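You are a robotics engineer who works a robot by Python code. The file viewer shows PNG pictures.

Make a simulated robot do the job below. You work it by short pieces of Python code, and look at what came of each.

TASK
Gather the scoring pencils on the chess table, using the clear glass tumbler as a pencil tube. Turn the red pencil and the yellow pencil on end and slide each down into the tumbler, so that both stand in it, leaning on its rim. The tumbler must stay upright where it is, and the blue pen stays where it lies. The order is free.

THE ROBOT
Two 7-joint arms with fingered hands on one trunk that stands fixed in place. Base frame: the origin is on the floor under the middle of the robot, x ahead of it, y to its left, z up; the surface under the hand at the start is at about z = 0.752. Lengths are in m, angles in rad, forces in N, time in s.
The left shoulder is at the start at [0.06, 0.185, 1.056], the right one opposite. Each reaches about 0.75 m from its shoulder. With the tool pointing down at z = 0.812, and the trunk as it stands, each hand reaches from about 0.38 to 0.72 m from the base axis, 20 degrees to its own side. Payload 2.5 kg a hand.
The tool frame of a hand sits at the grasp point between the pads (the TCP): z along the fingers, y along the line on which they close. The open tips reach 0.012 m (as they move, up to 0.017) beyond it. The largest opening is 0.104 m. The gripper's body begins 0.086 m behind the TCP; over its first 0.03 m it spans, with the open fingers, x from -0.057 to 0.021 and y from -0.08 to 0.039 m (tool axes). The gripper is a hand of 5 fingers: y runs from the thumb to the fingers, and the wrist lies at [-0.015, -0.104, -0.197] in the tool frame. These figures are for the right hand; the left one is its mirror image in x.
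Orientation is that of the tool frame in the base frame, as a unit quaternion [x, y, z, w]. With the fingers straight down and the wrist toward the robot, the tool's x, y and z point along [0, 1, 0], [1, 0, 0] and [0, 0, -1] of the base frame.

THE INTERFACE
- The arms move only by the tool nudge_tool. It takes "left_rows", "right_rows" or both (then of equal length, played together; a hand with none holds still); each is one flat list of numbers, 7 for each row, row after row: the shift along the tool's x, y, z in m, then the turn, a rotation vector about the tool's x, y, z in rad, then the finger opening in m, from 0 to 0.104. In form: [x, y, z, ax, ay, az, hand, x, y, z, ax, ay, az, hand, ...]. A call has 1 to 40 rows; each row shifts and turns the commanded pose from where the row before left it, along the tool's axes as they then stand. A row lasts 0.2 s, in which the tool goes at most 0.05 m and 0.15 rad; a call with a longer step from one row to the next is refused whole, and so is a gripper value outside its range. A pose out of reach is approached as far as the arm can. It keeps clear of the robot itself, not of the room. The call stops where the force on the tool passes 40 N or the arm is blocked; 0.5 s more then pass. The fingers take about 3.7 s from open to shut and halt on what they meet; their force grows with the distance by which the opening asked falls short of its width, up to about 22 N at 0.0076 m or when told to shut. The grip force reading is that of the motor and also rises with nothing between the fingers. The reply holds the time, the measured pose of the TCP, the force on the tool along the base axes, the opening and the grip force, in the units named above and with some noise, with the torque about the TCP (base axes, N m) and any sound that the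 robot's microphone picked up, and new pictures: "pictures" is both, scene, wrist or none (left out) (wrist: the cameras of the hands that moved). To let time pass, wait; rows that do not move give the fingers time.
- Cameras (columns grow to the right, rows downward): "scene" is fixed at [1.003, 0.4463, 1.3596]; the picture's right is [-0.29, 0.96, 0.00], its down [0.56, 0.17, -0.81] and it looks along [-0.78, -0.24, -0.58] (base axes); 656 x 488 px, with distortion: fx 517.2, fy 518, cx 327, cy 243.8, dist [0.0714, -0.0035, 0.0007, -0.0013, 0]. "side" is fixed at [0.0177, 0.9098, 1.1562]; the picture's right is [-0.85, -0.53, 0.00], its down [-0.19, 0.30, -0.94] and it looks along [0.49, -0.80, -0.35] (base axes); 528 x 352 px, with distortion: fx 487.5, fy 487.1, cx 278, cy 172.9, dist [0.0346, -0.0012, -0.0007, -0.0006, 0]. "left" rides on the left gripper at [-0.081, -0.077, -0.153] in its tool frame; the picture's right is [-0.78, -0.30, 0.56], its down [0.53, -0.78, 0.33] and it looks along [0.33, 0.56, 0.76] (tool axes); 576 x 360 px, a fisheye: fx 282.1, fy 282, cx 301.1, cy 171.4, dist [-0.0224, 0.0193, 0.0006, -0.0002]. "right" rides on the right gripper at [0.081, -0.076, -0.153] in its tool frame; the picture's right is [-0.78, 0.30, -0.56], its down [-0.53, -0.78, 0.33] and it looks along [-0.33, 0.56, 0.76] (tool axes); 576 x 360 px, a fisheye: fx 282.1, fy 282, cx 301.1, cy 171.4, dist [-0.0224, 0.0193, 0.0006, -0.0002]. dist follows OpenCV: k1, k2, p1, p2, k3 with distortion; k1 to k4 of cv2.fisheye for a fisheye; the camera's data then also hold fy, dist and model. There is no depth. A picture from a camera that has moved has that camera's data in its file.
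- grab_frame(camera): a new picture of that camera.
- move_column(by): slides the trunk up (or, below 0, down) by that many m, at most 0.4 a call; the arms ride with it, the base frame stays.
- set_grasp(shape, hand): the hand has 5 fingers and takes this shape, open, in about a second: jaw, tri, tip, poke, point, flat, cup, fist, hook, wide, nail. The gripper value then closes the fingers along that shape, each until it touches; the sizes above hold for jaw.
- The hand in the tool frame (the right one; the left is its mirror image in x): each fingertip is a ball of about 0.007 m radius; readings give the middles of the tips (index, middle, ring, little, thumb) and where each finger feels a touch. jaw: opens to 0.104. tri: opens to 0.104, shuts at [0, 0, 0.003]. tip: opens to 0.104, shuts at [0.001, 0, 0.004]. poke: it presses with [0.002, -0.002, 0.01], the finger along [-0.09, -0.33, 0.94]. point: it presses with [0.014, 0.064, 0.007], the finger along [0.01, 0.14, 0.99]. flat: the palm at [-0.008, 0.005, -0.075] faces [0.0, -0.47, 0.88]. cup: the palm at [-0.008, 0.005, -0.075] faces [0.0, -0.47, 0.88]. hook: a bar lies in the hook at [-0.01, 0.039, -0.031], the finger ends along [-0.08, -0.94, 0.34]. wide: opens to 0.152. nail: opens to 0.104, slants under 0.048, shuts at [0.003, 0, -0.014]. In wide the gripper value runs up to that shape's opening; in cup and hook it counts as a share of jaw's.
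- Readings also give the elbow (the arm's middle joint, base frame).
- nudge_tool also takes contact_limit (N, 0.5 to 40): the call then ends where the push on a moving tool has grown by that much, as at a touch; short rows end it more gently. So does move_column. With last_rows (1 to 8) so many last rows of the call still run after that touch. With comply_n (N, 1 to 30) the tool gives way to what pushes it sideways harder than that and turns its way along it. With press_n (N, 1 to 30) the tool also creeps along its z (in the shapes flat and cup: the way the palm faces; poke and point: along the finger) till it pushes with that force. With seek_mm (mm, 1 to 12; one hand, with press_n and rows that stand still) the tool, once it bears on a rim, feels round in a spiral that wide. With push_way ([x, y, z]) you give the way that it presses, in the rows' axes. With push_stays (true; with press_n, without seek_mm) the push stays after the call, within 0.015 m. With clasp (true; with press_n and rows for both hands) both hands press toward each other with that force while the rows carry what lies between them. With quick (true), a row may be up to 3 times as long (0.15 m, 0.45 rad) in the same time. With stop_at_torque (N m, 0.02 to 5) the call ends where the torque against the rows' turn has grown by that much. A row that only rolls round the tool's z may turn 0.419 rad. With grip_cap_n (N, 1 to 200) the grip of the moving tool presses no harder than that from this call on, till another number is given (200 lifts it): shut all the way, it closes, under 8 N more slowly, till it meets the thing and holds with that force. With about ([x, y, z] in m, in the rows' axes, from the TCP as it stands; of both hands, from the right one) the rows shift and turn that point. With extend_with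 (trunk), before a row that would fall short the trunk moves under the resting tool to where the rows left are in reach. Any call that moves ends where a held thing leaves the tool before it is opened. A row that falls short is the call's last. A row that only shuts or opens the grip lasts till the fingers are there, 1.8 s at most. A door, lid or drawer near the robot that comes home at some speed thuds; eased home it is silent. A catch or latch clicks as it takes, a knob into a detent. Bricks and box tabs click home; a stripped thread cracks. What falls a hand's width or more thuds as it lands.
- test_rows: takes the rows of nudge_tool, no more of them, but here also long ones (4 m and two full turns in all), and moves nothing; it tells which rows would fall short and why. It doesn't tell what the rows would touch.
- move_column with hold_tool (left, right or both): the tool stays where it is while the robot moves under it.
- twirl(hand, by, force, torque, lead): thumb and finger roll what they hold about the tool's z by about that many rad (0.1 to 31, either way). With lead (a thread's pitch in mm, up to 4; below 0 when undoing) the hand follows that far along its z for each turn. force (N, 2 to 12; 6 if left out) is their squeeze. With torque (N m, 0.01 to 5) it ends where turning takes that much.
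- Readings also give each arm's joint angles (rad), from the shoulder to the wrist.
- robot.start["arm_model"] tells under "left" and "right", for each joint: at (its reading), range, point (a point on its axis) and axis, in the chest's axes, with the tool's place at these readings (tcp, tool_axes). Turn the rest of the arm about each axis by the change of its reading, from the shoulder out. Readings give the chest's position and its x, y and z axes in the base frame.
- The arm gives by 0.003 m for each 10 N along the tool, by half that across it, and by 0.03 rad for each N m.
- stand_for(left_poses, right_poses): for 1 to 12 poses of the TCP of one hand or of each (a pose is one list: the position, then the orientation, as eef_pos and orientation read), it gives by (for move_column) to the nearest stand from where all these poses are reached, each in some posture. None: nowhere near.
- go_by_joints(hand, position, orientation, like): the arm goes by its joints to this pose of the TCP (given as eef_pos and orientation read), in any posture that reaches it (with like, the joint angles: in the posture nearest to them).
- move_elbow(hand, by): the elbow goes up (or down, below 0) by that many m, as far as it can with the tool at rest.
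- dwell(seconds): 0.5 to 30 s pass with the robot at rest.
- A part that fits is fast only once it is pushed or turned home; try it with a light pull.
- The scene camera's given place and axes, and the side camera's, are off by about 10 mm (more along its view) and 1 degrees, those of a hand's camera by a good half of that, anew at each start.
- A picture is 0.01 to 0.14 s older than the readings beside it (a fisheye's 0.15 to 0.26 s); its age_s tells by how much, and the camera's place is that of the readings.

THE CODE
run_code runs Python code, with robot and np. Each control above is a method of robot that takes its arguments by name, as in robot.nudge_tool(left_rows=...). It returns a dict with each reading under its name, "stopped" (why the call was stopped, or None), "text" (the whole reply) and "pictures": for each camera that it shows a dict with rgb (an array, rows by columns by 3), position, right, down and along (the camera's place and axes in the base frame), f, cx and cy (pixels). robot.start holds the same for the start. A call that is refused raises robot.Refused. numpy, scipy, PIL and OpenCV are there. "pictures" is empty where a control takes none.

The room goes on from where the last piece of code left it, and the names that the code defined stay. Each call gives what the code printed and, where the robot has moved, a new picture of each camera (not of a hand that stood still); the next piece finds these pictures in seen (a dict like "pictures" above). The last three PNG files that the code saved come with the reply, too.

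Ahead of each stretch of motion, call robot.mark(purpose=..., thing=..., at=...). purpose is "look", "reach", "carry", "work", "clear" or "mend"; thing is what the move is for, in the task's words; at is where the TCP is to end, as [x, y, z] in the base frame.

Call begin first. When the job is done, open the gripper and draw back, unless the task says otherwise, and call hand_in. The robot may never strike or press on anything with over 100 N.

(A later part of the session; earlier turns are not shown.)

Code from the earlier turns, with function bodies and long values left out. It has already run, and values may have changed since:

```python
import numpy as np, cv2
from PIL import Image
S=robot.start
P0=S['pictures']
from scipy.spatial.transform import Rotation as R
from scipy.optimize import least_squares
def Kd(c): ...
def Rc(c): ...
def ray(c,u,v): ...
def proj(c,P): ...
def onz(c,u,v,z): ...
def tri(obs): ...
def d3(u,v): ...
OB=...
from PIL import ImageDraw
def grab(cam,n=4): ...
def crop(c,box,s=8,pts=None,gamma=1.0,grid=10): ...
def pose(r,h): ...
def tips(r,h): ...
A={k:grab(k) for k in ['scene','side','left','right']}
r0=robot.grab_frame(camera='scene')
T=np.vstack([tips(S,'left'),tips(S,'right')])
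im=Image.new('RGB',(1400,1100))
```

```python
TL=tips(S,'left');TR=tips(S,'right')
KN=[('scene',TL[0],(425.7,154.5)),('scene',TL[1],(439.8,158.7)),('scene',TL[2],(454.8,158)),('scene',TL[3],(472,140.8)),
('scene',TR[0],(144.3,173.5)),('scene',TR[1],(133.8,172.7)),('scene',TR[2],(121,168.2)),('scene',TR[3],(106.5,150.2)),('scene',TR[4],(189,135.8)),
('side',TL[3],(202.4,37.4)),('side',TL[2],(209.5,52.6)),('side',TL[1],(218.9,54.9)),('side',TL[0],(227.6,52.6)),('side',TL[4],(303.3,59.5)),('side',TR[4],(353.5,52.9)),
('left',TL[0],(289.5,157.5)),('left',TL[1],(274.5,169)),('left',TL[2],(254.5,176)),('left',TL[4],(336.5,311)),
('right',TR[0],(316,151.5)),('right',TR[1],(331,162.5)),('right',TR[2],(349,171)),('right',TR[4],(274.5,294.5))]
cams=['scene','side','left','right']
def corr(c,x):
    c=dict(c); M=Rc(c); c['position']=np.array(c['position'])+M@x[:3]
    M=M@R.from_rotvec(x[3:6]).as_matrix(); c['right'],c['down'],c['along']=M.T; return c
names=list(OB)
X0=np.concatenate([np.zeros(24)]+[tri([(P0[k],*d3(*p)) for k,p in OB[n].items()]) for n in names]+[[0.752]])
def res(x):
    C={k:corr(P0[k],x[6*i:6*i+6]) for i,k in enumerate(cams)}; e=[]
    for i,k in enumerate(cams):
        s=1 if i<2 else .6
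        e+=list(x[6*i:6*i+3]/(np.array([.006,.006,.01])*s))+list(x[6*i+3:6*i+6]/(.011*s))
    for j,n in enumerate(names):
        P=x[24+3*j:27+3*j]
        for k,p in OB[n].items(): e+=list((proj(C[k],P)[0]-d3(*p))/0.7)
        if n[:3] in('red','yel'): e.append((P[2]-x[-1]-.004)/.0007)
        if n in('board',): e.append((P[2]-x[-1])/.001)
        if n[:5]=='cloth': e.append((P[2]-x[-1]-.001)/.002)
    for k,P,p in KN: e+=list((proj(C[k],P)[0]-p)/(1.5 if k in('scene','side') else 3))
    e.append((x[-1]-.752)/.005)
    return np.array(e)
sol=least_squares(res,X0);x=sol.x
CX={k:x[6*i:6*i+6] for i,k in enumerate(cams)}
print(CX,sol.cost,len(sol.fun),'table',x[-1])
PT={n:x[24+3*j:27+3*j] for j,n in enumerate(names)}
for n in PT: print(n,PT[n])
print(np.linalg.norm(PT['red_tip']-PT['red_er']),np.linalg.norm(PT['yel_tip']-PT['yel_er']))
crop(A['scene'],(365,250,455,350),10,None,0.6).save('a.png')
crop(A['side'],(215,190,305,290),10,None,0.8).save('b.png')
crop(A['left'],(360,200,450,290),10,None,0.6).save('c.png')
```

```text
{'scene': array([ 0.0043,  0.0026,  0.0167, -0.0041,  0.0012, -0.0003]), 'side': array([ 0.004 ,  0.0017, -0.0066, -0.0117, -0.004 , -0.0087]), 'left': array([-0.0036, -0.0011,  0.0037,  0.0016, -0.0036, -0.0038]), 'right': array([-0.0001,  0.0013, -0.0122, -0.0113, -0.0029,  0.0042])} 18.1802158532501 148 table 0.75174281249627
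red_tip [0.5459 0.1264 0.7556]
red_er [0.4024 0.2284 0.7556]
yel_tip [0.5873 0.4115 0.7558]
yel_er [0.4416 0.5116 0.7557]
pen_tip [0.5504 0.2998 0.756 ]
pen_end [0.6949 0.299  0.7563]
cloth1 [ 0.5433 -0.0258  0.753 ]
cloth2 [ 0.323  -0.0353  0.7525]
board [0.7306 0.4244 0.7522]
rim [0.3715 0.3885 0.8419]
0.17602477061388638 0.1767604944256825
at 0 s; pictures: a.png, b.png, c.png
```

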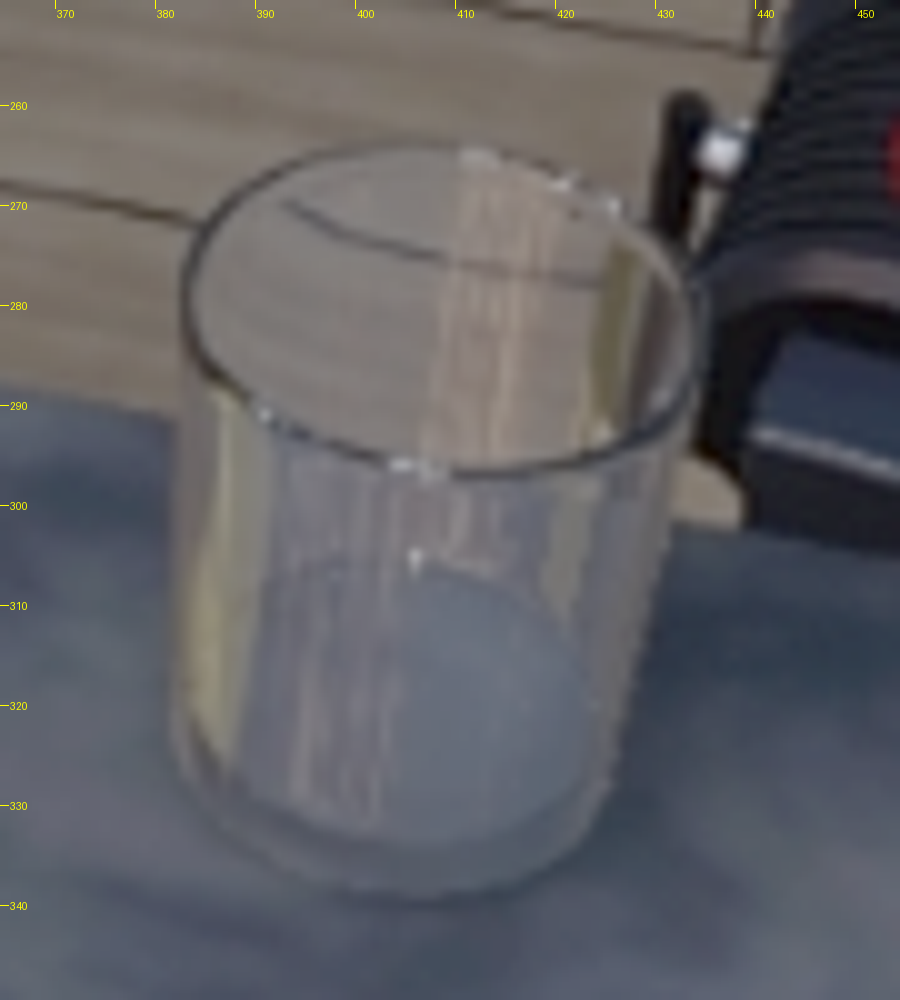

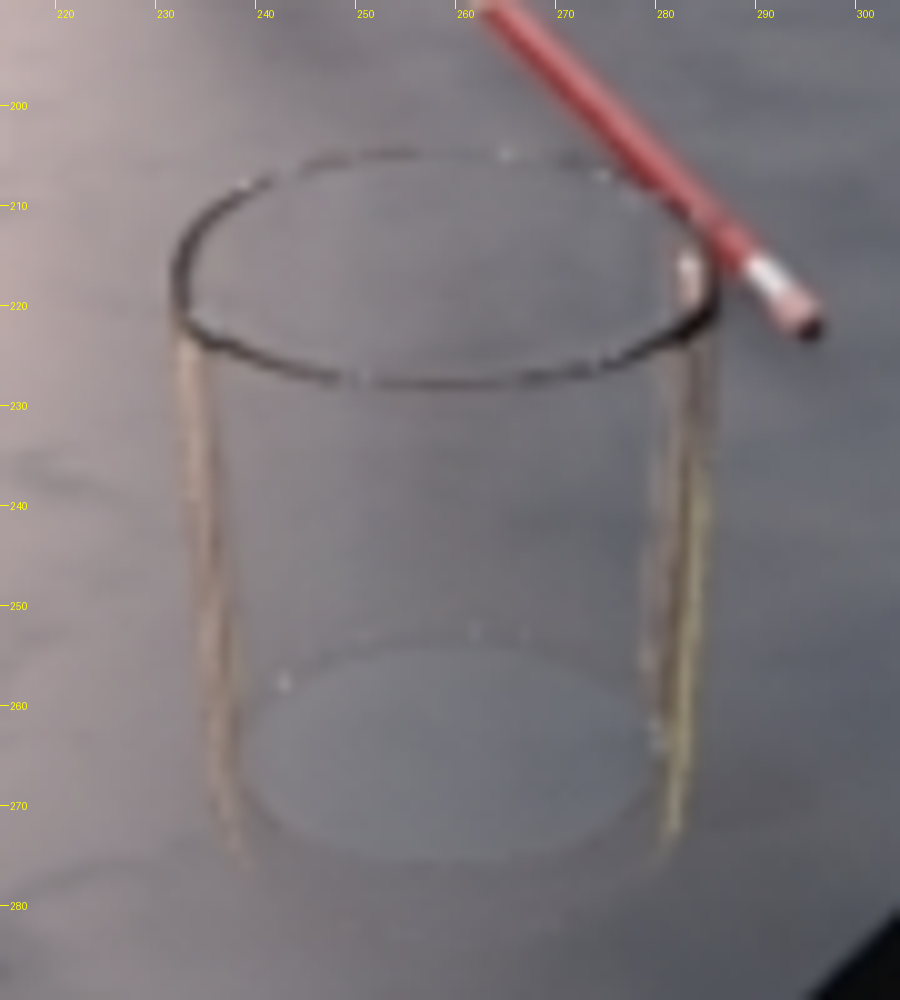

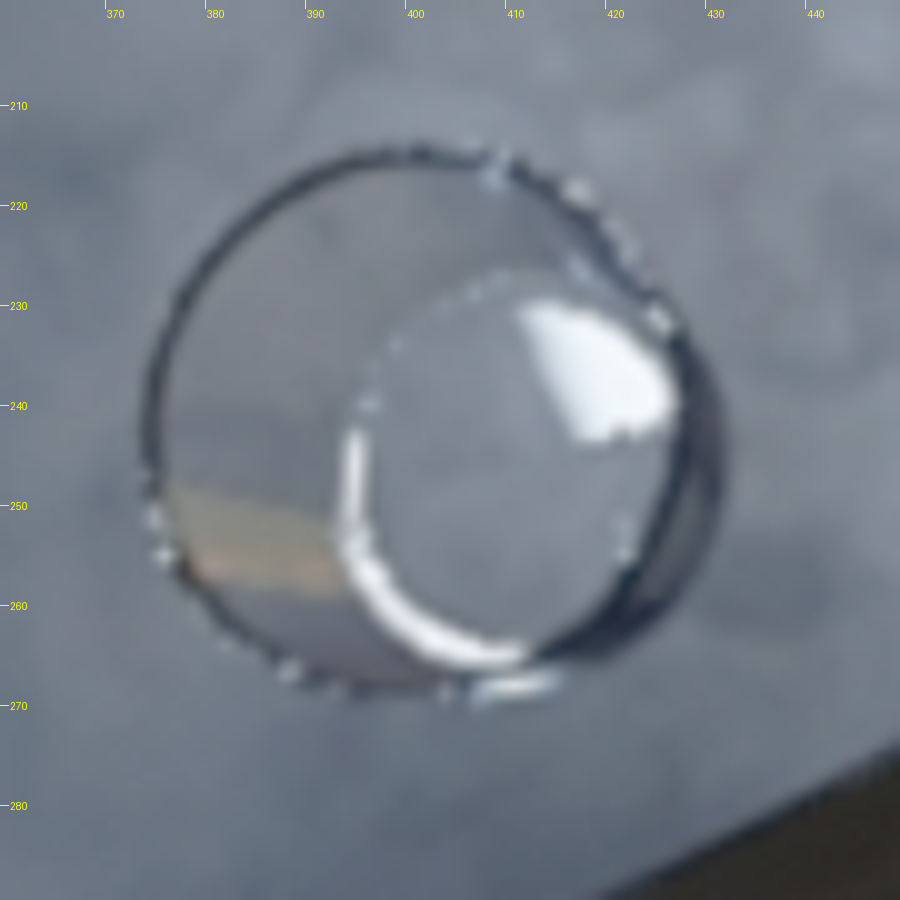

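```python
C={k:corr(A[k],CX[k]) for k in cams}
rimpx={'scene':((365,250),[(186,295),(220,210),(300,160),(400,143),(560,182),(650,240),(697,340),(660,428),(560,467),(470,473),(350,450),(230,385)]),
'side':((215,190),[(180,275),(210,210),(300,165),(400,152),(600,172),(712,280),(690,328),(600,365),(450,383),(300,370),(210,335)]),
'left':((360,200),[(150,420),(180,300),(280,190),(400,153),(520,172),(620,260),(685,400),(665,500),(620,595),(400,692),(290,670),(190,580)])}
def rr(x):
    e=[]
    for k,(o,ps) in rimpx.items():
        for u,v in ps:
            P=onz(C[k],o[0]+u/10-.5,o[1]+v/10-.5,x[2]); e.append(np.linalg.norm(P[:2]-x[:2])-x[3])
    return np.array(e)
s=least_squares(rr,[.37,.39,.84,.04]);print(s.x,np.std(s.fun)); G=s.x.copy()
for u,v in [(180,770),(240,845),(320,888),(410,903),(500,888),(570,845),(610,780)]:
    P=onz(C['scene'],365+u/10-.5,250+v/10-.5,.752);print(P,np.linalg.norm(P[:2]-G[:2]))
# clear box
print('box',onz(C['left'],*d3(815,612),.752),onz(C['side'],*d3(45,908),.752))
print('boxtop',[onz(C['scene'],*d3(1872,1282),z) for z in (.85,.9,.95)])
# pencil widths
for n in ('red','yel'):
  a,b=PT[n+'_tip'],PT[n+'_er']; d=(b-a)/np.linalg.norm(b-a); print(n,'dir',d,np.degrees(np.arctan2(d[1],d[0])),'mid',(a+b)/2)
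  for k in ('scene','left'):
    c=C[k]; m=(a+b)/2; w=np.cross(d,m-c['position']);w/=np.linalg.norm(w)
    ts=np.arange(-.008,.0081,.001); prof=[]
    for t in ts:
        uv=proj(c,[m+d*s_+w*t for s_ in np.linspace(-.04,.04,30)]).astype(np.float32)
        v=cv2.remap(c['rgb'],uv[None,:,0],uv[None,:,1],cv2.INTER_LINEAR)[0].astype(float).mean(0); prof.append(v[0])
    print(k,np.round(prof))
```

```text
[0.3722 0.3893 0.8434 0.0387] 0.0009911771120939355
[0.3893 0.3579 0.752 ] 0.0357422451811044
[0.4027 0.3704 0.752 ] 0.03590364926721224
[0.4081 0.3842 0.752 ] 0.036282871799975136
[0.4071 0.3982 0.752 ] 0.03602250776701213
[0.3998 0.4111 0.752 ] 0.03514517393053629
[0.3872 0.4202 0.752 ] 0.03438295077110806
[0.371  0.4242 0.752 ] 0.03495627012957562
box [0.6053 0.6323 0.752 ] [0.6046 0.6311 0.752 ]
boxtop [array([0.5584, 0.6526, 0.85  ]), array([0.6018, 0.632 , 0.9   ]), array([0.6451, 0.6113, 0.95  ])]
red dir [-0.8149  0.5796  0.0005] 144.57675188540694 mid [0.4741 0.1774 0.7556]
scene [ 36.  33.  32.  37.  57.  92. 129. 151. 165. 178. 181. 164. 127.  87.  61.  49.  45.]
left [ 89.  94. 102. 114. 131. 155. 174. 181. 174. 154. 133. 115. 103.  92.  85.  80.  78.]
yel dir [-0.8243  0.5662 -0.0006] 145.513127295201 mid [0.5145 0.4616 0.7558]
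scene [ 35.  32.  29.  32.  64. 114. 145. 177. 216. 229. 226. 200. 138.  71.  46.  42.  42.]
left [ 74.  82. 100. 129. 162. 190. 207. 212. 208. 194. 172. 143. 112.  87.  70.  62.  61.]
at 0 s; pictures: none, as the robot has not moved
```

```python
dy=(PT['yel_er']-PT['yel_tip']);dy[2]=0;dy/=np.linalg.norm(dy)
gy=PT['yel_tip']+dy*0.042
robot.mark(purpose='reach',thing='yellow pencil',at=[float(v) for v in gy])
r=robot.set_grasp(shape='nail',hand='left');print(r['text'])
```

```text
time_s: 0.9
left_eef_pos: [0.3561, 0.402, 1.0761]
left_orientation: [0.707, 0.707, -0.001, 0.0]
left_force: [-0.2, -0.1, 0.2]
left_moment: [-0.01, 0.01, -0.03]
left_gripper_width: 0.1035
left_gripper_force: 0.1
left_shape: nail
left_fingertips: [[-0.0012, 0.0581, 0.0027], [0.0094, -0.0039, -0.0423], [0.0245, -0.0076, -0.0502], [0.0367, -0.0099, -0.0545], [0.0001, -0.0593, 0.002]]
left_joint angles: [0.002, 1.653, 0.812, 1.744, 1.663, -1.721, 0.236]
left_elbow: [0.0755, 0.4546, 1.0941]
right_eef_pos: [0.4415, 0.0539, 1.0406]
right_orientation: [0.708, 0.707, -0.001, 0.0]
right_force: [-0.5, 0.4, -0.5]
right_moment: [-0.01, -0.01, 0.01]
right_gripper_width: 0.1035
right_gripper_force: 0.1
right_shape: jaw
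right_fingertips: [[0.0058, 0.0586, 0.0026], [-0.0102, 0.0594, 0.0039], [-0.0284, 0.0584, -0.0002], [-0.0427, 0.0576, -0.0188], [-0.0006, -0.0579, 0.0021]]
right_joint angles: [2.068, 0.164, -1.459, 1.583, -1.717, 1.658, -1.737]
right_elbow: [0.2956, -0.2127, 1.1863]
trunk travel left (down, up): [-0.611, 0.239]
chest position: [0.0037, 0.003, 1.0556]
chest axes: [[1.0, -0.0001, -0.003], [0.0001, 1.0, -0.0022], [0.003, 0.0022, 1.0]]
at 1 s; pictures: scene, side
```

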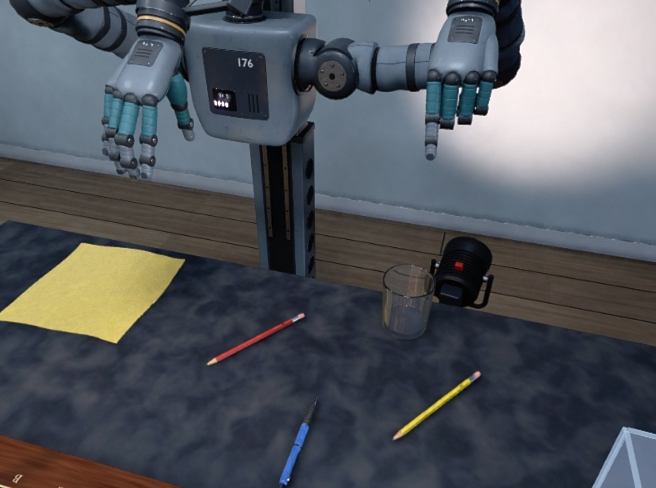

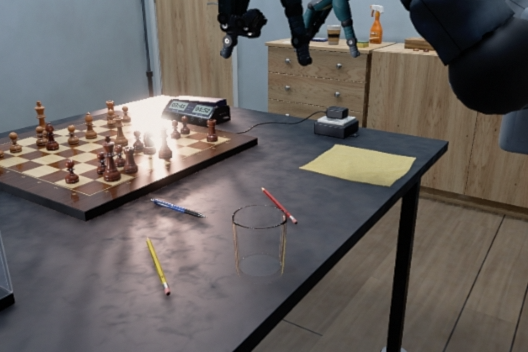

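```python
AM=S['arm_model']
CH=np.array(S['chest position']);CA=np.array(S['chest axes']).T
def fk(h,q,dz=0):
    m=AM[h];Rm=np.eye(3);t=np.zeros(3);pts=[]
    for i in range(7):
        p=np.array(m['point'][i]);a=np.array(m['axis'][i]);a=a/np.linalg.norm(a)
        pts.append(Rm@p+t)
        Ri=cv2.Rodrigues(a*(q[i]-m['at'][i]))[0]
        t=Rm@(p-Ri@p)+t;Rm=Rm@Ri
    P=Rm@np.array(m['tcp'])+t;Q=Rm@np.array(m['tool_axes']).T
    o=CH+[0,0,dz]
    return o+CA@P,CA@Q,o+np.array(pts)@CA.T
def ik(h,P,Q,q0,dz=0,w=0.002):
    lo,hi=np.array(AM[h]['range']).T;q0=np.clip(q0,lo+.02,hi-.02)
    def f(q):
        p,m,_=fk(h,q,dz)
        return np.r_[(p-P),0.3*R.from_matrix(m@Q.as_matrix().T).as_rotvec(),w*(q-q0)]
    s=least_squares(f,q0,bounds=(lo+.01,hi-.01),max_nfev=40);return s.x,np.linalg.norm(s.fun[:6])
def ori(phi,tilt=0,spin=0):
    # tool x toward azimuth phi, z down; tilt>0 lowers +x; spin about tool x
    a=np.radians(phi);X=np.array([np.cos(a),np.sin(a),0]);Z=np.array([0,0,-1.]);Y=np.cross(Z,X)
    return R.from_matrix(np.array([X,Y,Z]).T)*R.from_rotvec([0,-np.radians(tilt),0])*R.from_rotvec([np.radians(spin),0,0])
print(ori(90,60).apply([1,0,0]), fk('left',r['left_joint angles'])[0])
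from scipy.spatial.transform import Slerp
def follow(h,q,ws,n=8,dz=0):
    for (p0,q0),(p1,q1) in zip(ws[:-1],ws[1:]):
        sl=Slerp([0,1],R.concatenate([q0,q1]));em=0
        for t in np.linspace(0,1,n+1)[1:]:
            q,e=ik(h,p0+(p1-p0)*t,sl(t),q,dz);em=max(em,e)
        pts=fk(h,q,dz)[2]
        print('   ',np.round(q,2),'err %.4f'%em,'elbow',np.round(pts[3],2),'wr',np.round(pts[5],2))
    return q
Gc=np.array([G[0],G[1],0])
for phi in (145,125,105,85,65):
    print('left phi',phi)
    qa=ori(phi,80);qb=ori(phi,60);u=np.array([np.cos(np.radians(phi)),np.sin(np.radians(phi)),0])
    pa=Gc+[0,0,.865]-qa.apply([.134,0,0]);pb=Gc+u*.025+[0,0,.765]-qb.apply([.134,0,0])
    follow('left',np.array(r['left_joint angles']),[pose(r,'left'),(gy,ori(145.5)),(gy+[0,0,.1],ori(145.5)),(pa,qa),(pb,qb)])
dr=(PT['red_er']-PT['red_tip']);dr[2]=0;dr/=np.linalg.norm(dr);gr=PT['red_tip']+dr*0.045
for phi in (170,190,210):
    print('right phi',phi)
    qa=ori(phi,80);qb=ori(phi,60);u=np.array([np.cos(np.radians(phi)),np.sin(np.radians(phi)),0])
    pa=Gc+[0,0,.865]-qa.apply([.134,0,0]);pb=Gc+u*.025+[0,0,.765]-qb.apply([.134,0,0])
    follow('right',np.array(r['right_joint angles']),[pose(r,'right'),(gr,ori(145.5)),(gr+[0,0,.1],ori(145.5)),(pa,qa),(pb,qb)])
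```

```text
[ 0.     0.5   -0.866] [0.354  0.3997 1.0778]
left phi 145
    [-1.14  2.56  0.15  1.25  1.57 -0.57  1.72] err 0.0172 elbow [0.27 0.33 1.13] wr [0.47 0.36 0.96]
    [-0.96  2.52  0.23  1.21  1.74 -0.78  1.42] err 0.0097 elbow [0.25 0.34 1.17] wr [0.48 0.36 1.05]
    [ 1.64  2.21 -1.78  2.32  0.19 -0.17  2.73] err 0.0001 elbow [-0.08  0.41  1.04] wr [0.17 0.4  1.02]
    [ 1.56  2.   -1.97  2.28  0.06 -0.41  2.63] err 0.0000 elbow [-0.03  0.44  1.05] wr [0.2  0.38 0.97]
left phi 125
    [-1.14  2.56  0.15  1.25  1.57 -0.57  1.72] err 0.0172 elbow [0.27 0.33 1.13] wr [0.47 0.36 0.96]
    [-0.96  2.52  0.23  1.21  1.74 -0.78  1.42] err 0.0097 elbow [0.25 0.34 1.17] wr [0.48 0.36 1.05]
    [ 1.8   2.14 -1.83  2.01  2.68 -0.44  0.18] err 0.0001 elbow [-0.06  0.42  1.02] wr [0.19 0.47 1.02]
    [ 1.54  1.99 -1.91  2.04  2.46 -0.18  0.13] err 0.0000 elbow [-0.03  0.44  1.05] wr [0.21 0.44 0.97]
left phi 105
    [-1.14  2.56  0.15  1.25  1.57 -0.57  1.72] err 0.0172 elbow [0.27 0.33 1.13] wr [0.47 0.36 0.96]
    [-0.96  2.52  0.23  1.21  1.74 -0.78  1.42] err 0.0097 elbow [0.25 0.34 1.17] wr [0.48 0.36 1.05]
    [ 1.91  1.95 -1.91  1.66  2.85 -0.93 -0.02] err 0.0001 elbow [-0.01  0.44  1.02] wr [0.23 0.53 1.02]
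    [ 1.82  1.91 -2.07  1.76  2.64 -0.69 -0.2 ] err 0.0000 elbow [-0.01  0.45  1.03] wr [0.24 0.49 0.97]
left phi 85
    [-1.14  2.56  0.15  1.25  1.57 -0.57  1.72] err 0.0172 elbow [0.27 0.33 1.13] wr [0.47 0.36 0.96]
    [-0.96  2.52  0.23  1.21  1.74 -0.78  1.42] err 0.0097 elbow [0.25 0.34 1.17] wr [0.48 0.36 1.05]
    [-0.09  1.19  0.5   1.27  2.49 -1.52  0.15] err 0.0000 elbow [0.07 0.44 0.96] wr [0.28 0.57 1.02]
    [-0.26  1.09  0.52  1.44  2.2  -1.38 -0.09] err 0.0000 elbow [0.05 0.43 0.94] wr [0.28 0.53 0.97]
left phi 65
    [-1.14  2.56  0.15  1.25  1.57 -0.57  1.72] err 0.0172 elbow [0.27 0.33 1.13] wr [0.47 0.36 0.96]
    [-0.96  2.52  0.23  1.21  1.74 -0.78  1.42] err 0.0097 elbow [0.25 0.34 1.17] wr [0.48 0.36 1.05]
    [-1.14  1.59  1.16  1.16  2.85 -1.68 -0.14] err 0.0581 elbow [0.08 0.46 1.06] wr [0.31 0.57 1.06]
    [-1.14  1.64  0.81  1.23  2.85 -1.45 -0.63] err 0.0519 elbow [0.1  0.45 1.06] wr [0.32 0.55 0.98]
right phi 170
    [ 1.4  -0.05 -1.72  1.   -1.73  0.72 -2.99] err 0.0001 elbow [ 0.33 -0.15  1.01] wr [0.46 0.06 0.95]
    [ 1.6  -0.01 -1.63  1.09 -1.63  0.89 -2.97] err 0.0000 elbow [ 0.33 -0.16  1.06] wr [0.46 0.06 1.05]
    [ 1.72 -0.39 -1.63  1.53 -2.85  1.2  -2.93] err 0.1145 elbow [ 0.3  -0.06  1.09] wr [0.23 0.18 1.07]
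    [ 1.4  -0.39 -1.64  1.37 -2.85  1.06 -2.9 ] err 0.1129 elbow [ 0.3  -0.06  1.01] wr [0.27 0.19 1.  ]
right phi 190
    [ 1.4  -0.05 -1.72  1.   -1.73  0.72 -2.99] err 0.0001 elbow [ 0.33 -0.15  1.01] wr [0.46 0.06 0.95]
    [ 1.6  -0.01 -1.63  1.09 -1.63  0.89 -2.97] err 0.0000 elbow [ 0.33 -0.16  1.06] wr [0.46 0.06 1.05]
    [ 1.73 -0.39 -1.65  1.46 -2.85  0.88 -2.99] err 0.0654 elbow [ 0.3  -0.06  1.09] wr [0.25 0.19 1.06]
    [ 1.41 -0.39 -1.7   1.3  -2.85  0.74 -2.99] err 0.0648 elbow [ 0.3  -0.06  1.01] wr [0.28 0.19 0.98]
right phi 210
    [ 1.4  -0.05 -1.72  1.   -1.73  0.72 -2.99] err 0.0001 elbow [ 0.33 -0.15  1.01] wr [0.46 0.06 0.95]
    [ 1.6  -0.01 -1.63  1.09 -1.63  0.89 -2.97] err 0.0000 elbow [ 0.33 -0.16  1.06] wr [0.46 0.06 1.05]
    [ 1.77 -0.39 -1.71  1.33 -2.85  0.48 -2.99] err 0.0286 elbow [ 0.3  -0.06  1.1 ] wr [0.29 0.19 1.06]
    [ 1.54 -0.39 -1.85  1.21 -2.77  0.32 -2.99] err 0.0507 elbow [ 0.3  -0.06  1.04] wr [0.32 0.18 0.98]
at 1 s; pictures: none, as the robot has not moved
```

```python
def mkrows(start,poses,grips):
    p,q=start;rows=[]
    if np.isscalar(grips): grips=[grips]*len(poses)
    for (p1,q1),g in zip(poses,grips):
        rows+=list(q.inv().apply(p1-p))+list((q.inv()*q1).as_rotvec())+[g];p,q=p1,q1
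    return [float(v) for v in rows]
def uv(a): return np.array([np.cos(np.radians(a)),np.sin(np.radians(a)),0])
def ins(phi,L=.134):
    qa=ori(phi,80);qb=ori(phi,60)
    return [(Gc+[0,0,.865]-qa.apply([L,0,0]),qa),(Gc+uv(phi)*.025+[0,0,.765]-qb.apply([L,0,0]),qb)]
qg=ori(145.5);up=np.array([0,0,1.])
for phi in (85,105,125,145):
    W=[(gy+.08*up,qg),(gy,qg),(gy+.08*up,qg)]+ins(phi)
    t=robot.test_rows(left_rows=mkrows(pose(r,'left'),W,.02));print(phi,t['text'])
W=[(gy+.08*up,qg),(gy,qg),(gy+.08*up,qg)]+ins(95)+[(ins(95)[1][0]+.12*up,ins(95)[1][1]),(gr+.1*up,qg),(gr,qg),(gr+.1*up,qg)]+ins(145)
pr,qr=pose(r,'right')
WR=[(np.array([.42,-.2,1.04]),qr)]*len(W)
t=robot.test_rows(left_rows=mkrows(pose(r,'left'),W,.02),right_rows=mkrows((pr,qr),WR,.1035));print(t['text'])
t=robot.test_rows(left_rows=mkrows(pose(r,'left'),W,.02));print(t['text']);print(t.keys())
```

```text
85 left hand would fall short: row 2 (row 2: joint 1, 2 at its end (1 is at the shoulder); short by 0.024 m and 0.0 rad; another posture of the arm reaches the last pose; with extend_with the robot looks for a place from which the rows are in reach)
left fingertips at the last pose, as now bent (base frame): [[0.426, 0.338, 0.88], [0.368, 0.387, 0.894], [0.365, 0.402, 0.884], [0.365, 0.412, 0.877], [0.31, 0.349, 0.879]]
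105 left hand would fall short: row 2 (row 2: joint 1, 2 at its end (1 is at the shoulder); short by 0.024 m and 0.0 rad; another posture of the arm reaches the last pose; with extend_with the robot looks for a place from which the rows are in reach)
left fingertips at the last pose, as now bent (base frame): [[0.44, 0.359, 0.88], [0.369, 0.386, 0.894], [0.361, 0.399, 0.884], [0.357, 0.408, 0.877], [0.326, 0.33, 0.879]]
125 left hand would fall short: row 2 (row 2: joint 1, 2 at its end (1 is at the shoulder); short by 0.024 m and 0.0 rad; another posture of the arm reaches the last pose; with extend_with the robot looks for a place from which the rows are in reach)
left fingertips at the last pose, as now bent (base frame): [[0.446, 0.384, 0.88], [0.37, 0.385, 0.894], [0.358, 0.395, 0.884], [0.351, 0.402, 0.877], [0.349, 0.318, 0.879]]
145 left hand would fall short: row 2 (row 2: joint 1, 2 at its end (1 is at the shoulder); short by 0.024 m and 0.0 rad; another posture of the arm reaches the last pose; with extend_with the robot looks for a place from which the rows are in reach)
left fingertips at the last pose, as now bent (base frame): [[0.442, 0.41, 0.88], [0.371, 0.384, 0.894], [0.356, 0.389, 0.884], [0.348, 0.394, 0.877], [0.374, 0.315, 0.879]]
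left hand would fall short: row 2, 7, 8, 9 (row 2: joint 1, 2 at its end (1 is at the shoulder); short by 0.024 m and 0.0 rad; another posture of the arm reaches the last pose; with extend_with the robot looks for a place from which the rows are in reach)
left fingertips at the last pose, as now bent (base frame): [[0.442, 0.41, 0.88], [0.371, 0.384, 0.894], [0.356, 0.389, 0.884], [0.348, 0.394, 0.877], [0.374, 0.315, 0.879]]
right fingertips at the last pose, as now bent (base frame): [[0.477, -0.193, 1.037], [0.478, -0.21, 1.036], [0.478, -0.227, 1.04], [0.476, -0.242, 1.059], [0.36, -0.199, 1.038]]
left hand would fall short: row 2, 7, 8, 9 (row 2: joint 1, 2 at its end (1 is at the shoulder); short by 0.024 m and 0.0 rad; another posture of the arm reaches the last pose; with extend_with the robot looks for a place from which the rows are in reach)
left fingertips at the last pose, as now bent (base frame): [[0.442, 0.41, 0.88], [0.371, 0.384, 0.894], [0.356, 0.389, 0.884], [0.348, 0.394, 0.877], [0.374, 0.315, 0.879]]
dict_keys(['stopped', 'text', 'left hand would fall short', 'left fingertips at the last pose, as now bent (base frame)', 'pictures'])
at 1 s; pictures: scene, side
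```

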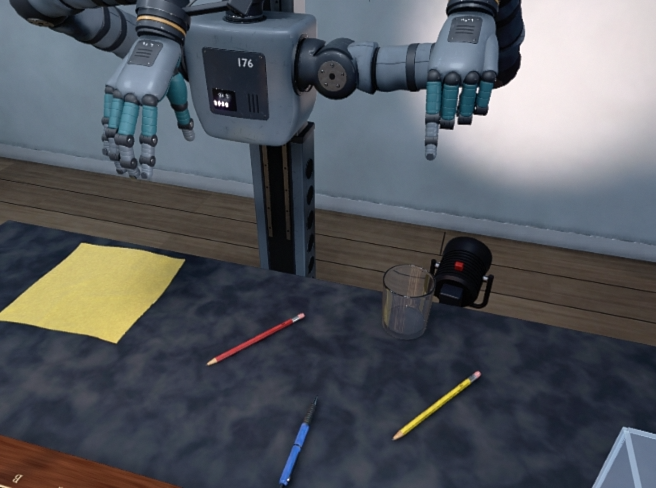

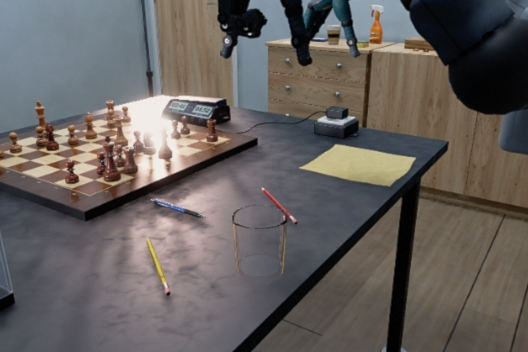

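```python
q0L=np.array(r['left_joint angles'])
def ikq3(h,P,Q,q0,ez,dz=0):
    lo,hi=np.array(AM[h]['range']).T;q0=np.clip(q0,lo+.02,hi-.02)
    def f(q):
        p,m,pts=fk(h,q,dz)
        return np.r_[(p-P),0.3*R.from_matrix(m@Q.as_matrix().T).as_rotvec(),.1*(pts[3][2]-ez),1e-4*(q-q0)]
    s=least_squares(f,q0,bounds=(lo+.01,hi-.01),max_nfev=80);return s.x,np.linalg.norm(s.fun[:6])
for name,(P,Q) in {'y_pre':(gy+.08*up,qg),'y':(gy,qg),'r':(gr,qg),'i95a':ins(95)[0],'i95b':ins(95)[1],'i145a':ins(145)[0],'i145b':ins(145)[1],'i160b':ins(160)[1]}.items():
    print(name)
    for ez in (.9,.97,1.04,1.1,1.16):
        q,e=ikq3('left',P,Q,np.array([1.4,1.0,-1.6,1.2,1.6,-1.,1.]),ez)
        print('  ',np.round(q,2),'%.4f'%e,np.round(fk('left',q)[2][3],2))
```

```text
y_pre
   [ 0.9   0.31  0.24  1.21 -0.33 -1.58  0.48] 0.0001 [0.27 0.27 0.91]
   [ 1.03  0.82 -0.67  1.21  0.47 -1.54  1.03] 0.0000 [0.23 0.38 0.97]
   [ 1.47  0.97 -1.49  1.21  0.9  -1.33  1.29] 0.0000 [0.23 0.4  1.04]
   [ 1.89  0.9  -2.22  1.21  1.24 -1.1   1.42] 0.0000 [0.24 0.39 1.1 ]
   [ 2.04  0.79 -2.56  1.21  1.43 -0.94  1.47] 0.0002 [0.24 0.37 1.13]
y
   [ 0.75  0.55 -0.19  1.12  0.06 -1.42  0.85] 0.0000 [0.23 0.32 0.9 ]
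   [ 1.04  0.87 -1.03  1.12  0.62 -1.28  1.24] 0.0000 [0.23 0.38 0.97]
   [ 1.52  0.9  -1.92  1.12  1.02 -1.04  1.48] 0.0000 [0.24 0.39 1.04]
   [ 1.81  0.74 -2.56  1.12  1.36 -0.8   1.6 ] 0.0001 [0.26 0.36 1.09]
   [ 1.82  0.75 -2.56  1.13  1.36 -0.8   1.6 ] 0.0005 [0.26 0.36 1.09]
r
   [ 0.89  0.34 -0.95  1.53  0.22 -1.95  1.65] 0.0000 [0.27 0.26 0.9 ]
   [ 1.21  0.46 -1.44  1.53  0.66 -1.8   1.97] 0.0000 [0.3  0.29 0.97]
   [ 1.54  0.43 -1.9   1.53  1.   -1.57  2.18] 0.0000 [0.31 0.28 1.04]
   [ 1.79  0.29 -2.3   1.53  1.27 -1.31  2.3 ] 0.0000 [0.32 0.25 1.1 ]
   [ 1.93  0.13 -2.56  1.53  1.47 -1.1   2.35] 0.0002 [0.32 0.21 1.13]
i95a
   [ 2.96  2.12 -2.38  1.47  2.27 -1.41  0.34] 0.0004 [0.05 0.42 0.93]
   [ 2.63  1.97 -2.33  1.47  2.55 -1.26  0.16] 0.0000 [0.03 0.44 0.97]
   [ 2.11  1.84 -2.08  1.47  2.85 -1.17 -0.05] 0.0002 [0.02 0.45 1.02]
   [ 2.1   1.84 -2.07  1.47  2.85 -1.17 -0.04] 0.0007 [0.02 0.45 1.02]
   [ 2.1   1.84 -2.07  1.47  2.85 -1.17 -0.04] 0.0013 [0.02 0.45 1.02]
i95b
   [ 2.88  2.24 -2.45  1.6   1.95 -1.35  0.12] 0.0000 [0.04 0.41 0.9 ]
   [ 2.48  1.98 -2.43  1.6   2.34 -1.06 -0.07] 0.0000 [0.01 0.44 0.97]
   [ 1.73  1.8  -2.02  1.6   2.79 -0.89 -0.38] 0.0000 [0.02 0.45 1.04]
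   [ 1.58  1.78 -1.91  1.6   2.85 -0.88 -0.42] 0.0006 [0.02 0.45 1.05]
   [ 1.57  1.78 -1.89  1.61  2.85 -0.88 -0.42] 0.0012 [0.02 0.45 1.05]
i145a
   [ 2.45  2.43 -2.09  2.32  1.17 -0.64  1.46] 0.0000 [-0.06  0.37  0.9 ]
   [ 2.07  2.3  -1.97  2.32  1.02 -0.36  1.76] 0.0000 [-0.08  0.4   0.97]
   [ 1.65  2.21 -1.79  2.32  0.21 -0.17  2.7 ] 0.0000 [-0.08  0.41  1.04]
   [ 1.56  2.2  -1.74  2.32 -0.05 -0.17  2.99] 0.0008 [-0.08  0.42  1.05]
   [ 1.55  2.2  -1.73  2.32 -0.04 -0.17  2.99] 0.0018 [-0.08  0.42  1.06]
i145b
   [ 2.46  2.39 -2.38  2.28  0.8  -0.73  1.47] 0.0000 [-0.05  0.38  0.9 ]
   [ 2.13  2.18 -2.29  2.28  0.58 -0.52  1.9 ] 0.0000 [-0.05  0.42  0.97]
   [ 1.64  2.01 -2.02  2.28  0.13 -0.41  2.53] 0.0000 [-0.04  0.44  1.04]
   [ 1.22  1.96 -1.72  2.28 -0.21 -0.42  2.99] 0.0003 [-0.02  0.44  1.08]
   [ 1.2   1.96 -1.71  2.28 -0.21 -0.42  2.99] 0.0013 [-0.02  0.44  1.08]
i160b
   [ 2.51  2.35 -2.54  2.39  0.28 -0.95  2.01] 0.0000 [-0.03  0.39  0.9 ]
   [ 2.2   2.1  -2.44  2.39  0.14 -0.88  2.41] 0.0000 [-0.03  0.43  0.97]
   [ 1.65  1.91 -2.07  2.39 -0.02 -0.86  2.81] 0.0000 [-0.01  0.45  1.04]
   [ 1.24  1.86 -1.74  2.39 -0.09 -0.87  2.99] 0.0005 [0.   0.45 1.07]
   [ 1.22  1.86 -1.72  2.39 -0.09 -0.87  2.99] 0.0014 [0.   0.45 1.07]
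at 1 s; pictures: none, as the robot has not moved
```

```python
gy=PT['yel_tip']+dy*0.045; gy[2]=0.756
pre=gy+.10*up
qpre,e=ikq3('left',pre,qg,np.array([1.4,1.0,-1.6,1.2,1.6,-1.,1.]),1.07);print(qpre,e)
for t in np.linspace(0,1,9):
    p,m,pts=fk('left',q0L+(qpre-q0L)*t);print(np.round(p,3),np.round(m[:,2],2),np.round(pts[3],2))
q=follow('left',qpre,[(pre,qg),(gy,qg),(gy+.08*up,qg)]+ins(85))
def bez(ps,t):
    ps=[np.array(p,float) for p in ps]
    while len(ps)>1: ps=[a+(b-a)*t for a,b in zip(ps[:-1],ps[1:])]
    return ps[0]
def ss(t): t=np.clip(t,0,1); return t*t*(3-2*t)
p0,Q0=pose(r,'left');sl=Slerp([0,1],R.concatenate([Q0,qg]))
for mid in ([.40,.42,.93],[.45,.42,.95]):
    W=[(bez([p0,mid,pre],t),sl(t)) for t in np.linspace(0,1,13)[1:]]+[(gy,qg)]
    print(robot.test_rows(left_rows=mkrows((p0,Q0),W,.02))['text'])
    q=q0L
    for P,Q in W:
        q,e=ik('left',P,Q,q)
    print(q,e,fk('left',q)[2][3])
```

```text
[ 1.6805  0.9799 -1.7624  1.2237  1.0389 -1.2928  1.3158] 5.0820883754710487e-08
[0.354 0.4   1.078] [ 0.  0. -1.] [0.07 0.45 1.09]
[0.371 0.424 1.035] [-0.02 -0.16 -0.99] [0.08 0.46 1.07]
[0.393 0.434 0.987] [-0.04 -0.29 -0.96] [0.09 0.45 1.05]
[0.419 0.431 0.939] [-0.06 -0.38 -0.92] [0.11 0.45 1.03]
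[0.446 0.42  0.896] [-0.08 -0.41 -0.91] [0.13 0.44 1.02]
[0.474 0.407 0.863] [-0.09 -0.4  -0.91] [0.16 0.44 1.02]
[0.5   0.401 0.842] [-0.09 -0.32 -0.94] [0.18 0.42 1.03]
[0.526 0.41  0.838] [-0.06 -0.19 -0.98] [0.21 0.41 1.04]
[0.55  0.437 0.856] [ 0. -0. -1.] [0.23 0.4  1.07]
    [ 1.47  0.92 -1.82  1.14  0.97 -1.08  1.45] err 0.0000 elbow [0.24 0.39 1.03] wr [0.48 0.36 0.95]
    [ 1.64  0.98 -1.77  1.22  1.02 -1.25  1.35] err 0.0000 elbow [0.23 0.4  1.06] wr [0.48 0.36 1.03]
    [ 2.57  1.74 -2.51  1.27  2.85 -1.41 -0.08] err 0.0002 elbow [0.06 0.45 1.02] wr [0.28 0.57 1.02]
    [ 2.44  1.79 -2.56  1.44  2.6  -1.17 -0.33] err 0.0000 elbow [0.04 0.45 1.01] wr [0.28 0.53 0.97]
every row is in reach
left fingertips at the last pose, as now bent (base frame): [[0.584, 0.483, 0.753], [0.541, 0.437, 0.798], [0.525, 0.443, 0.806], [0.516, 0.449, 0.811], [0.517, 0.387, 0.754]]
[-1.1419  2.5556  0.1448  1.2493  1.5746 -0.5616  1.7186] 0.015546082438978563 [0.2747 0.3326 1.1318]
left hand would fall short: row 13 (row 13: joint 1, 2 at its end (1 is at the shoulder); short by 0.019 m and 0.0 rad; another posture of the arm reaches the last pose; with extend_with the robot looks for a place from which the rows are in reach)
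left fingertips at the last pose, as now bent (base frame): [[0.584, 0.483, 0.753], [0.541, 0.437, 0.798], [0.525, 0.443, 0.806], [0.515, 0.449, 0.811], [0.517, 0.387, 0.754]]
[-1.1419  2.5556  0.1448  1.2493  1.5746 -0.5616  1.7186] 0.015546082131743452 [0.2747 0.3326 1.1318]
at 1 s; pictures: scene, side
```

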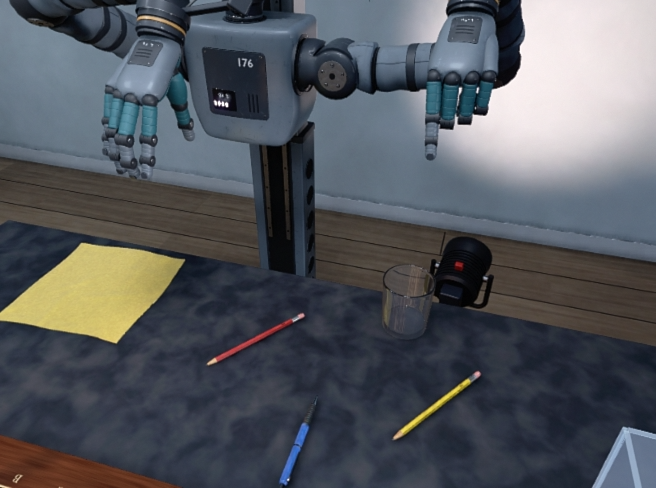

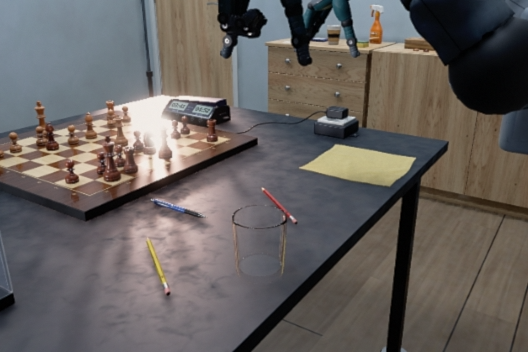

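```python
for pre,ph,ez in (([.53,.43,.95],135,1.07),([.53,.43,.95],135,1.10),([.50,.43,.97],125,1.09),([.54,.435,.93],140,1.1)):
    pre=np.array(pre)
    qpre,e=ikq3('left',pre,ori(ph),np.array([1.4,1.0,-1.6,1.2,1.6,-1.,1.]),ez);print(qpre,e)
    for t in np.linspace(0,1,7)[1:]:
        p,m,pts=fk('left',q0L+(qpre-q0L)*t);print('  ',np.round(p,3),np.round(m[:,2],2),np.round(pts[3],2))
    q=follow('left',qpre,[(pre,ori(ph)),(gy,qg),(gy+.08*up,qg)]+ins(85))
```

```text
[ 1.6355  1.071  -1.3162  1.3485  0.9783 -1.5348  0.9814] 5.264587451860805e-08
   [0.369 0.431 1.038] [-0.01 -0.14 -0.99] [0.08 0.46 1.07]
   [0.394 0.444 0.995] [-0.02 -0.24 -0.97] [0.09 0.45 1.04]
   [0.426 0.44  0.958] [-0.04 -0.29 -0.96] [0.12 0.45 1.03]
   [0.462 0.43  0.935] [-0.05 -0.27 -0.96] [0.15 0.44 1.03]
   [0.498 0.423 0.93 ] [-0.04 -0.17 -0.98] [0.18 0.43 1.04]
   [0.53 0.43 0.95] [ 0. -0. -1.] [0.21 0.41 1.07]
    [ 1.26  0.93 -1.44  1.14  0.81 -1.18  1.36] err 0.0000 elbow [0.23 0.39 1.  ] wr [0.48 0.36 0.95]
    [ 1.41  0.98 -1.4   1.22  0.86 -1.36  1.27] err 0.0000 elbow [0.23 0.4  1.03] wr [0.48 0.36 1.03]
    [ 2.56  1.74 -2.51  1.27  2.85 -1.41 -0.08] err 0.0002 elbow [0.06 0.45 1.02] wr [0.28 0.57 1.02]
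    [ 2.44  1.79 -2.56  1.44  2.6  -1.17 -0.33] err 0.0000 elbow [0.04 0.45 1.01] wr [0.28 0.53 0.97]
[ 1.9022  1.0778 -1.7176  1.3484  1.1329 -1.4182  1.0477] 4.263774405419432e-08
   [0.372 0.425 1.034] [-0.02 -0.16 -0.99] [0.08 0.46 1.07]
   [0.401 0.429 0.988] [-0.04 -0.29 -0.96] [0.09 0.45 1.04]
   [0.436 0.417 0.95 ] [-0.06 -0.34 -0.94] [0.12 0.45 1.03]
   [0.472 0.403 0.928] [-0.07 -0.31 -0.95] [0.15 0.44 1.04]
   [0.505 0.403 0.925] [-0.06 -0.19 -0.98] [0.18 0.43 1.06]
   [0.53 0.43 0.95] [ 0. -0. -1.] [0.2  0.41 1.1 ]
    [ 1.48  0.92 -1.84  1.14  0.98 -1.07  1.46] err 0.0000 elbow [0.24 0.39 1.03] wr [0.48 0.36 0.95]
    [ 1.65  0.97 -1.8   1.22  1.04 -1.24  1.35] err 0.0000 elbow [0.23 0.4  1.06] wr [0.48 0.36 1.03]
    [ 2.57  1.74 -2.51  1.27  2.85 -1.41 -0.08] err 0.0002 elbow [0.06 0.45 1.02] wr [0.28 0.57 1.02]
    [ 2.44  1.79 -2.56  1.44  2.6  -1.17 -0.33] err 0.0000 elbow [0.04 0.45 1.01] wr [0.28 0.53 0.97]
[ 1.8834  1.2177 -1.5707  1.4924  1.1639 -1.4489  0.8523] 4.271871559934347e-08
   [0.368 0.422 1.044] [-0.01 -0.11 -0.99] [0.07 0.46 1.07]
   [0.391 0.43  1.01 ] [-0.02 -0.2  -0.98] [0.09 0.46 1.05]
   [0.419 0.426 0.981] [-0.03 -0.23 -0.97] [0.11 0.45 1.04]
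   [0.45  0.417 0.962] [-0.04 -0.22 -0.98] [0.13 0.45 1.05]
   [0.478 0.416 0.958] [-0.03 -0.14 -0.99] [0.15 0.44 1.06]
   [0.5  0.43 0.97] [ 0. -0. -1.] [0.17 0.43 1.09]
    [ 1.43  0.93 -1.74  1.14  0.94 -1.1   1.44] err 0.0000 elbow [0.24 0.39 1.03] wr [0.48 0.36 0.95]
    [ 1.59  0.98 -1.7   1.22  0.99 -1.27  1.33] err 0.0000 elbow [0.23 0.4  1.06] wr [0.48 0.36 1.03]
    [ 2.57  1.74 -2.51  1.27  2.85 -1.41 -0.08] err 0.0002 elbow [0.06 0.45 1.02] wr [0.28 0.57 1.02]
    [ 2.44  1.79 -2.56  1.44  2.6  -1.17 -0.33] err 0.0000 elbow [0.04 0.45 1.01] wr [0.28 0.53 0.97]
[ 1.8867  1.0265 -1.7909  1.2823  1.1283 -1.3833  1.1445] 4.4612827769030284e-08
   [0.374 0.425 1.028] [-0.02 -0.19 -0.98] [0.08 0.46 1.06]
   [0.405 0.428 0.976] [-0.05 -0.33 -0.94] [0.1  0.45 1.04]
   [0.442 0.413 0.933] [-0.07 -0.38 -0.92] [0.13 0.45 1.03]
   [0.48  0.398 0.906] [-0.09 -0.35 -0.93] [0.16 0.44 1.04]
   [0.514 0.401 0.902] [-0.07 -0.22 -0.97] [0.19 0.42 1.06]
   [0.54  0.435 0.93 ] [ 0. -0. -1.] [0.21 0.41 1.1 ]
    [ 1.51  0.92 -1.89  1.14  1.01 -1.05  1.47] err 0.0000 elbow [0.24 0.39 1.04] wr [0.48 0.36 0.95]
    [ 1.68  0.97 -1.85  1.22  1.06 -1.23  1.36] err 0.0000 elbow [0.23 0.4  1.07] wr [0.48 0.36 1.03]
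    [ 2.57  1.74 -2.51  1.27  2.85 -1.41 -0.08] err 0.0002 elbow [0.06 0.45 1.02] wr [0.28 0.57 1.02]
    [ 2.44  1.79 -2.56  1.44  2.6  -1.17 -0.33] err 0.0000 elbow [0.04 0.45 1.01] wr [0.28 0.53 0.97]
at 1 s; pictures: none, as the robot has not moved
```

```python
def L_(v): return [float(a) for a in v]
def show(r,h='left'):
    print('stopped',r['stopped'],'t',r.get('time_s'))
    for k in r:
        if k.startswith(h) or k in('chest position',) or 'sound' in k or 'heard' in k: print('  ',k,r[k])
pre=np.array([.50,.43,.97])
qpre,e=ikq3('left',pre,ori(125),np.array([1.4,1.0,-1.6,1.2,1.6,-1.,1.]),1.09)
robot.mark(purpose='reach',thing='yellow pencil',at=L_(gy))
r=robot.go_by_joints(hand='left',position=L_(pre),orientation=L_(ori(125).as_quat()),like=L_(qpre));show(r)
p0,Q0=pose(r,'left')
if r['stopped'] is None and r['left_elbow'][2]>1.03 and r['left_joint angles'][0]>1:
    sl=Slerp([0,1],R.concatenate([Q0,qg]));end=gy+.035*up;n=15
    ts=np.linspace(0,1,n+1)[1:]
    W=[(bez([p0,end+.08*up,end],ss(t)),sl(ss(t*1.25))) for t in ts]
    rows=mkrows((p0,Q0),W,[.1035+(.02-.1035)*min(1,t*1.1) for t in ts])
    t=robot.test_rows(left_rows=rows);print(t['text'])
    if 'every row' in t['text']:
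        r=robot.nudge_tool(left_rows=rows);show(r);cmd=W[-1]
```

```text
stopped None t 5.8
   left_eef_pos [0.5, 0.4296, 0.9714]
   left_orientation [0.461, 0.887, -0.001, -0.001]
   left_force [-0.9, 0.3, 0.1]
   left_moment [-0.01, 0.01, 0.02]
   left_gripper_width 0.104
   left_gripper_force 0.0
   left_shape nail
   left_fingertips [[0.0, 0.0579, 0.0022], [0.0093, -0.0043, -0.0468], [0.025, -0.0067, -0.055], [0.0367, -0.0087, -0.0612], [-0.0008, -0.0595, 0.0023]]
   left_joint angles [-0.56, 2.075, 0.578, 1.511, 1.484, -1.136, 0.944]
   left_elbow [0.1492, 0.4174, 1.1651]
   chest position [0.0038, 0.0027, 1.0549]
at 6 s; pictures: scene, left, side
```

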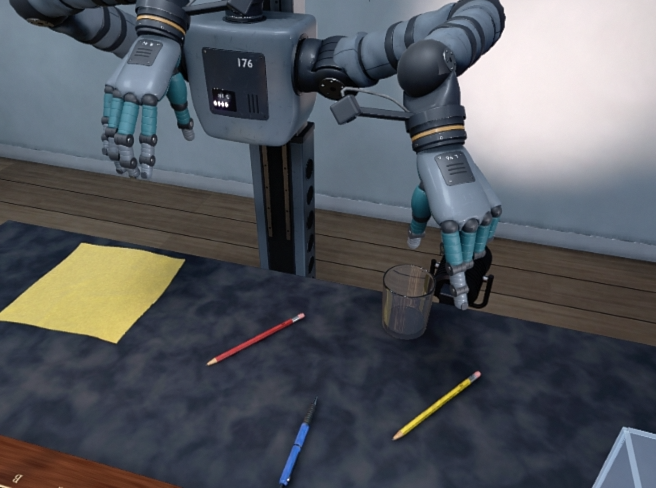

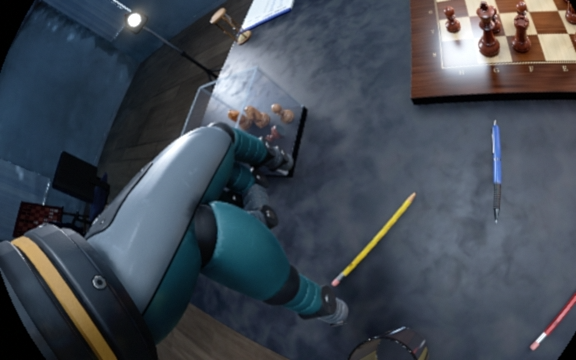

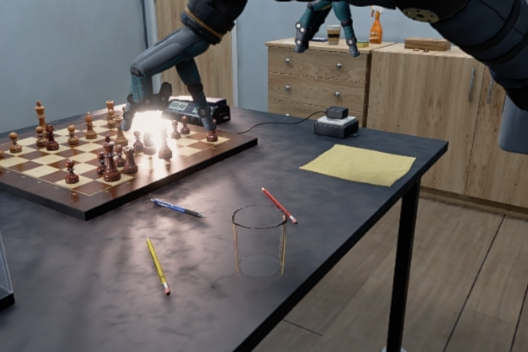

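```python
r1=r;A1={k:grab(k) for k in ['scene','side','left']}
q1L=np.array(r['left_joint angles'])
for dz in (0,-.03,-.05,-.07,-.1):
    print(dz)
    follow('left',q1L,[(p0+dz*up,Q0),(gy-.01*up,qg),(gy+.08*up,qg)]+ins(90),dz=dz)
c=corr(A1['left'],CX['left'])
pts=proj(c,[PT[n] for n in ('yel_tip','yel_er','pen_tip','pen_end','board','red_er')])
print(pts)
crop(c,(300,80,576,360),5,pts,0.7,20).save('a.png')
T=tips(r,'left')
im=Image.new('RGB',(1600,800))
im.paste(crop(A1['scene'],(390,220,490,320),8,proj(C['scene'],T),0.7),(0,0))
im.paste(crop(A1['side'],(110,70,230,170),7,proj(C['side'],T),0.7),(800,0));im.save('b.png')
```

```text
0
    [-1.14  2.56  0.13  1.27  1.53 -0.54  1.77] err 0.0219 elbow [0.27 0.33 1.13] wr [0.46 0.36 0.96]
    [-0.99  2.53  0.21  1.22  1.72 -0.73  1.47] err 0.0148 elbow [0.26 0.34 1.16] wr [0.48 0.36 1.03]
    [-0.12  1.09  0.66  1.37  2.35 -1.48  0.26] err 0.0000 elbow [0.06 0.43 0.94] wr [0.27 0.56 1.02]
    [-0.26  0.99  0.62  1.52  2.07 -1.36  0.02] err 0.0000 elbow [0.04 0.42 0.92] wr [0.27 0.53 0.97]
-0.03
    [-1.14  2.56  0.18  1.19  1.65 -0.61  1.61] err 0.0036 elbow [0.28 0.33 1.1 ] wr [0.48 0.36 0.95]
    [-0.92  2.52  0.22  1.22  1.75 -0.79  1.4 ] err 0.0000 elbow [0.25 0.34 1.14] wr [0.48 0.36 1.03]
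    [-0.04  1.11  0.68  1.38  2.32 -1.51  0.36] err 0.0000 elbow [0.07 0.43 0.92] wr [0.27 0.56 1.02]
    [-0.21  1.    0.67  1.55  2.03 -1.42  0.12] err 0.0000 elbow [0.05 0.42 0.89] wr [0.27 0.53 0.97]
-0.05
    [-1.14  2.44  0.39  1.19  1.51 -0.77  1.56] err 0.0000 elbow [0.26 0.35 1.08] wr [0.48 0.36 0.94]
    [-0.92  2.42  0.42  1.22  1.61 -0.94  1.38] err 0.0000 elbow [0.24 0.36 1.12] wr [0.48 0.36 1.03]
    [-0.14  1.21  0.7   1.38  2.43 -1.45  0.34] err 0.0000 elbow [0.06 0.44 0.92] wr [0.27 0.56 1.02]
    [-0.3   1.09  0.7   1.57  2.13 -1.37  0.13] err 0.0000 elbow [0.04 0.43 0.89] wr [0.27 0.53 0.97]
-0.07
    [-1.14  2.35  0.56  1.21  1.41 -0.9   1.51] err 0.0000 elbow [0.25 0.37 1.05] wr [0.48 0.36 0.94]
    [-0.94  2.34  0.6   1.21  1.51 -1.07  1.33] err 0.0000 elbow [0.23 0.37 1.09] wr [0.48 0.36 1.03]
    [-0.33  1.31  0.8   1.37  2.56 -1.4   0.31] err 0.0000 elbow [0.06 0.45 0.93] wr [0.27 0.56 1.02]
    [-0.45  1.19  0.78  1.58  2.25 -1.3   0.12] err 0.0000 elbow [0.04 0.44 0.9 ] wr [0.27 0.53 0.97]
-0.1
    [-1.07  2.34  0.57  1.22  1.44 -0.96  1.45] err 0.0000 elbow [0.24 0.37 1.04] wr [0.48 0.36 0.94]
    [-0.89  2.35  0.62  1.17  1.54 -1.13  1.27] err 0.0000 elbow [0.23 0.37 1.07] wr [0.48 0.36 1.03]
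    [-0.34  1.37  0.85  1.35  2.59 -1.41  0.37] err 0.0000 elbow [0.06 0.45 0.91] wr [0.27 0.56 1.02]
    [-0.45  1.23  0.85  1.58  2.26 -1.33  0.19] err 0.0000 elbow [0.04 0.45 0.88] wr [0.27 0.53 0.97]
[[416.5436 189.8561]
 [332.5917 284.2861]
 [496.3508 221.3435]
 [495.3691 116.5391]
 [414.467  101.2867]
 [532.2387 347.1932]]
at 6 s; pictures: a.png, b.png
```

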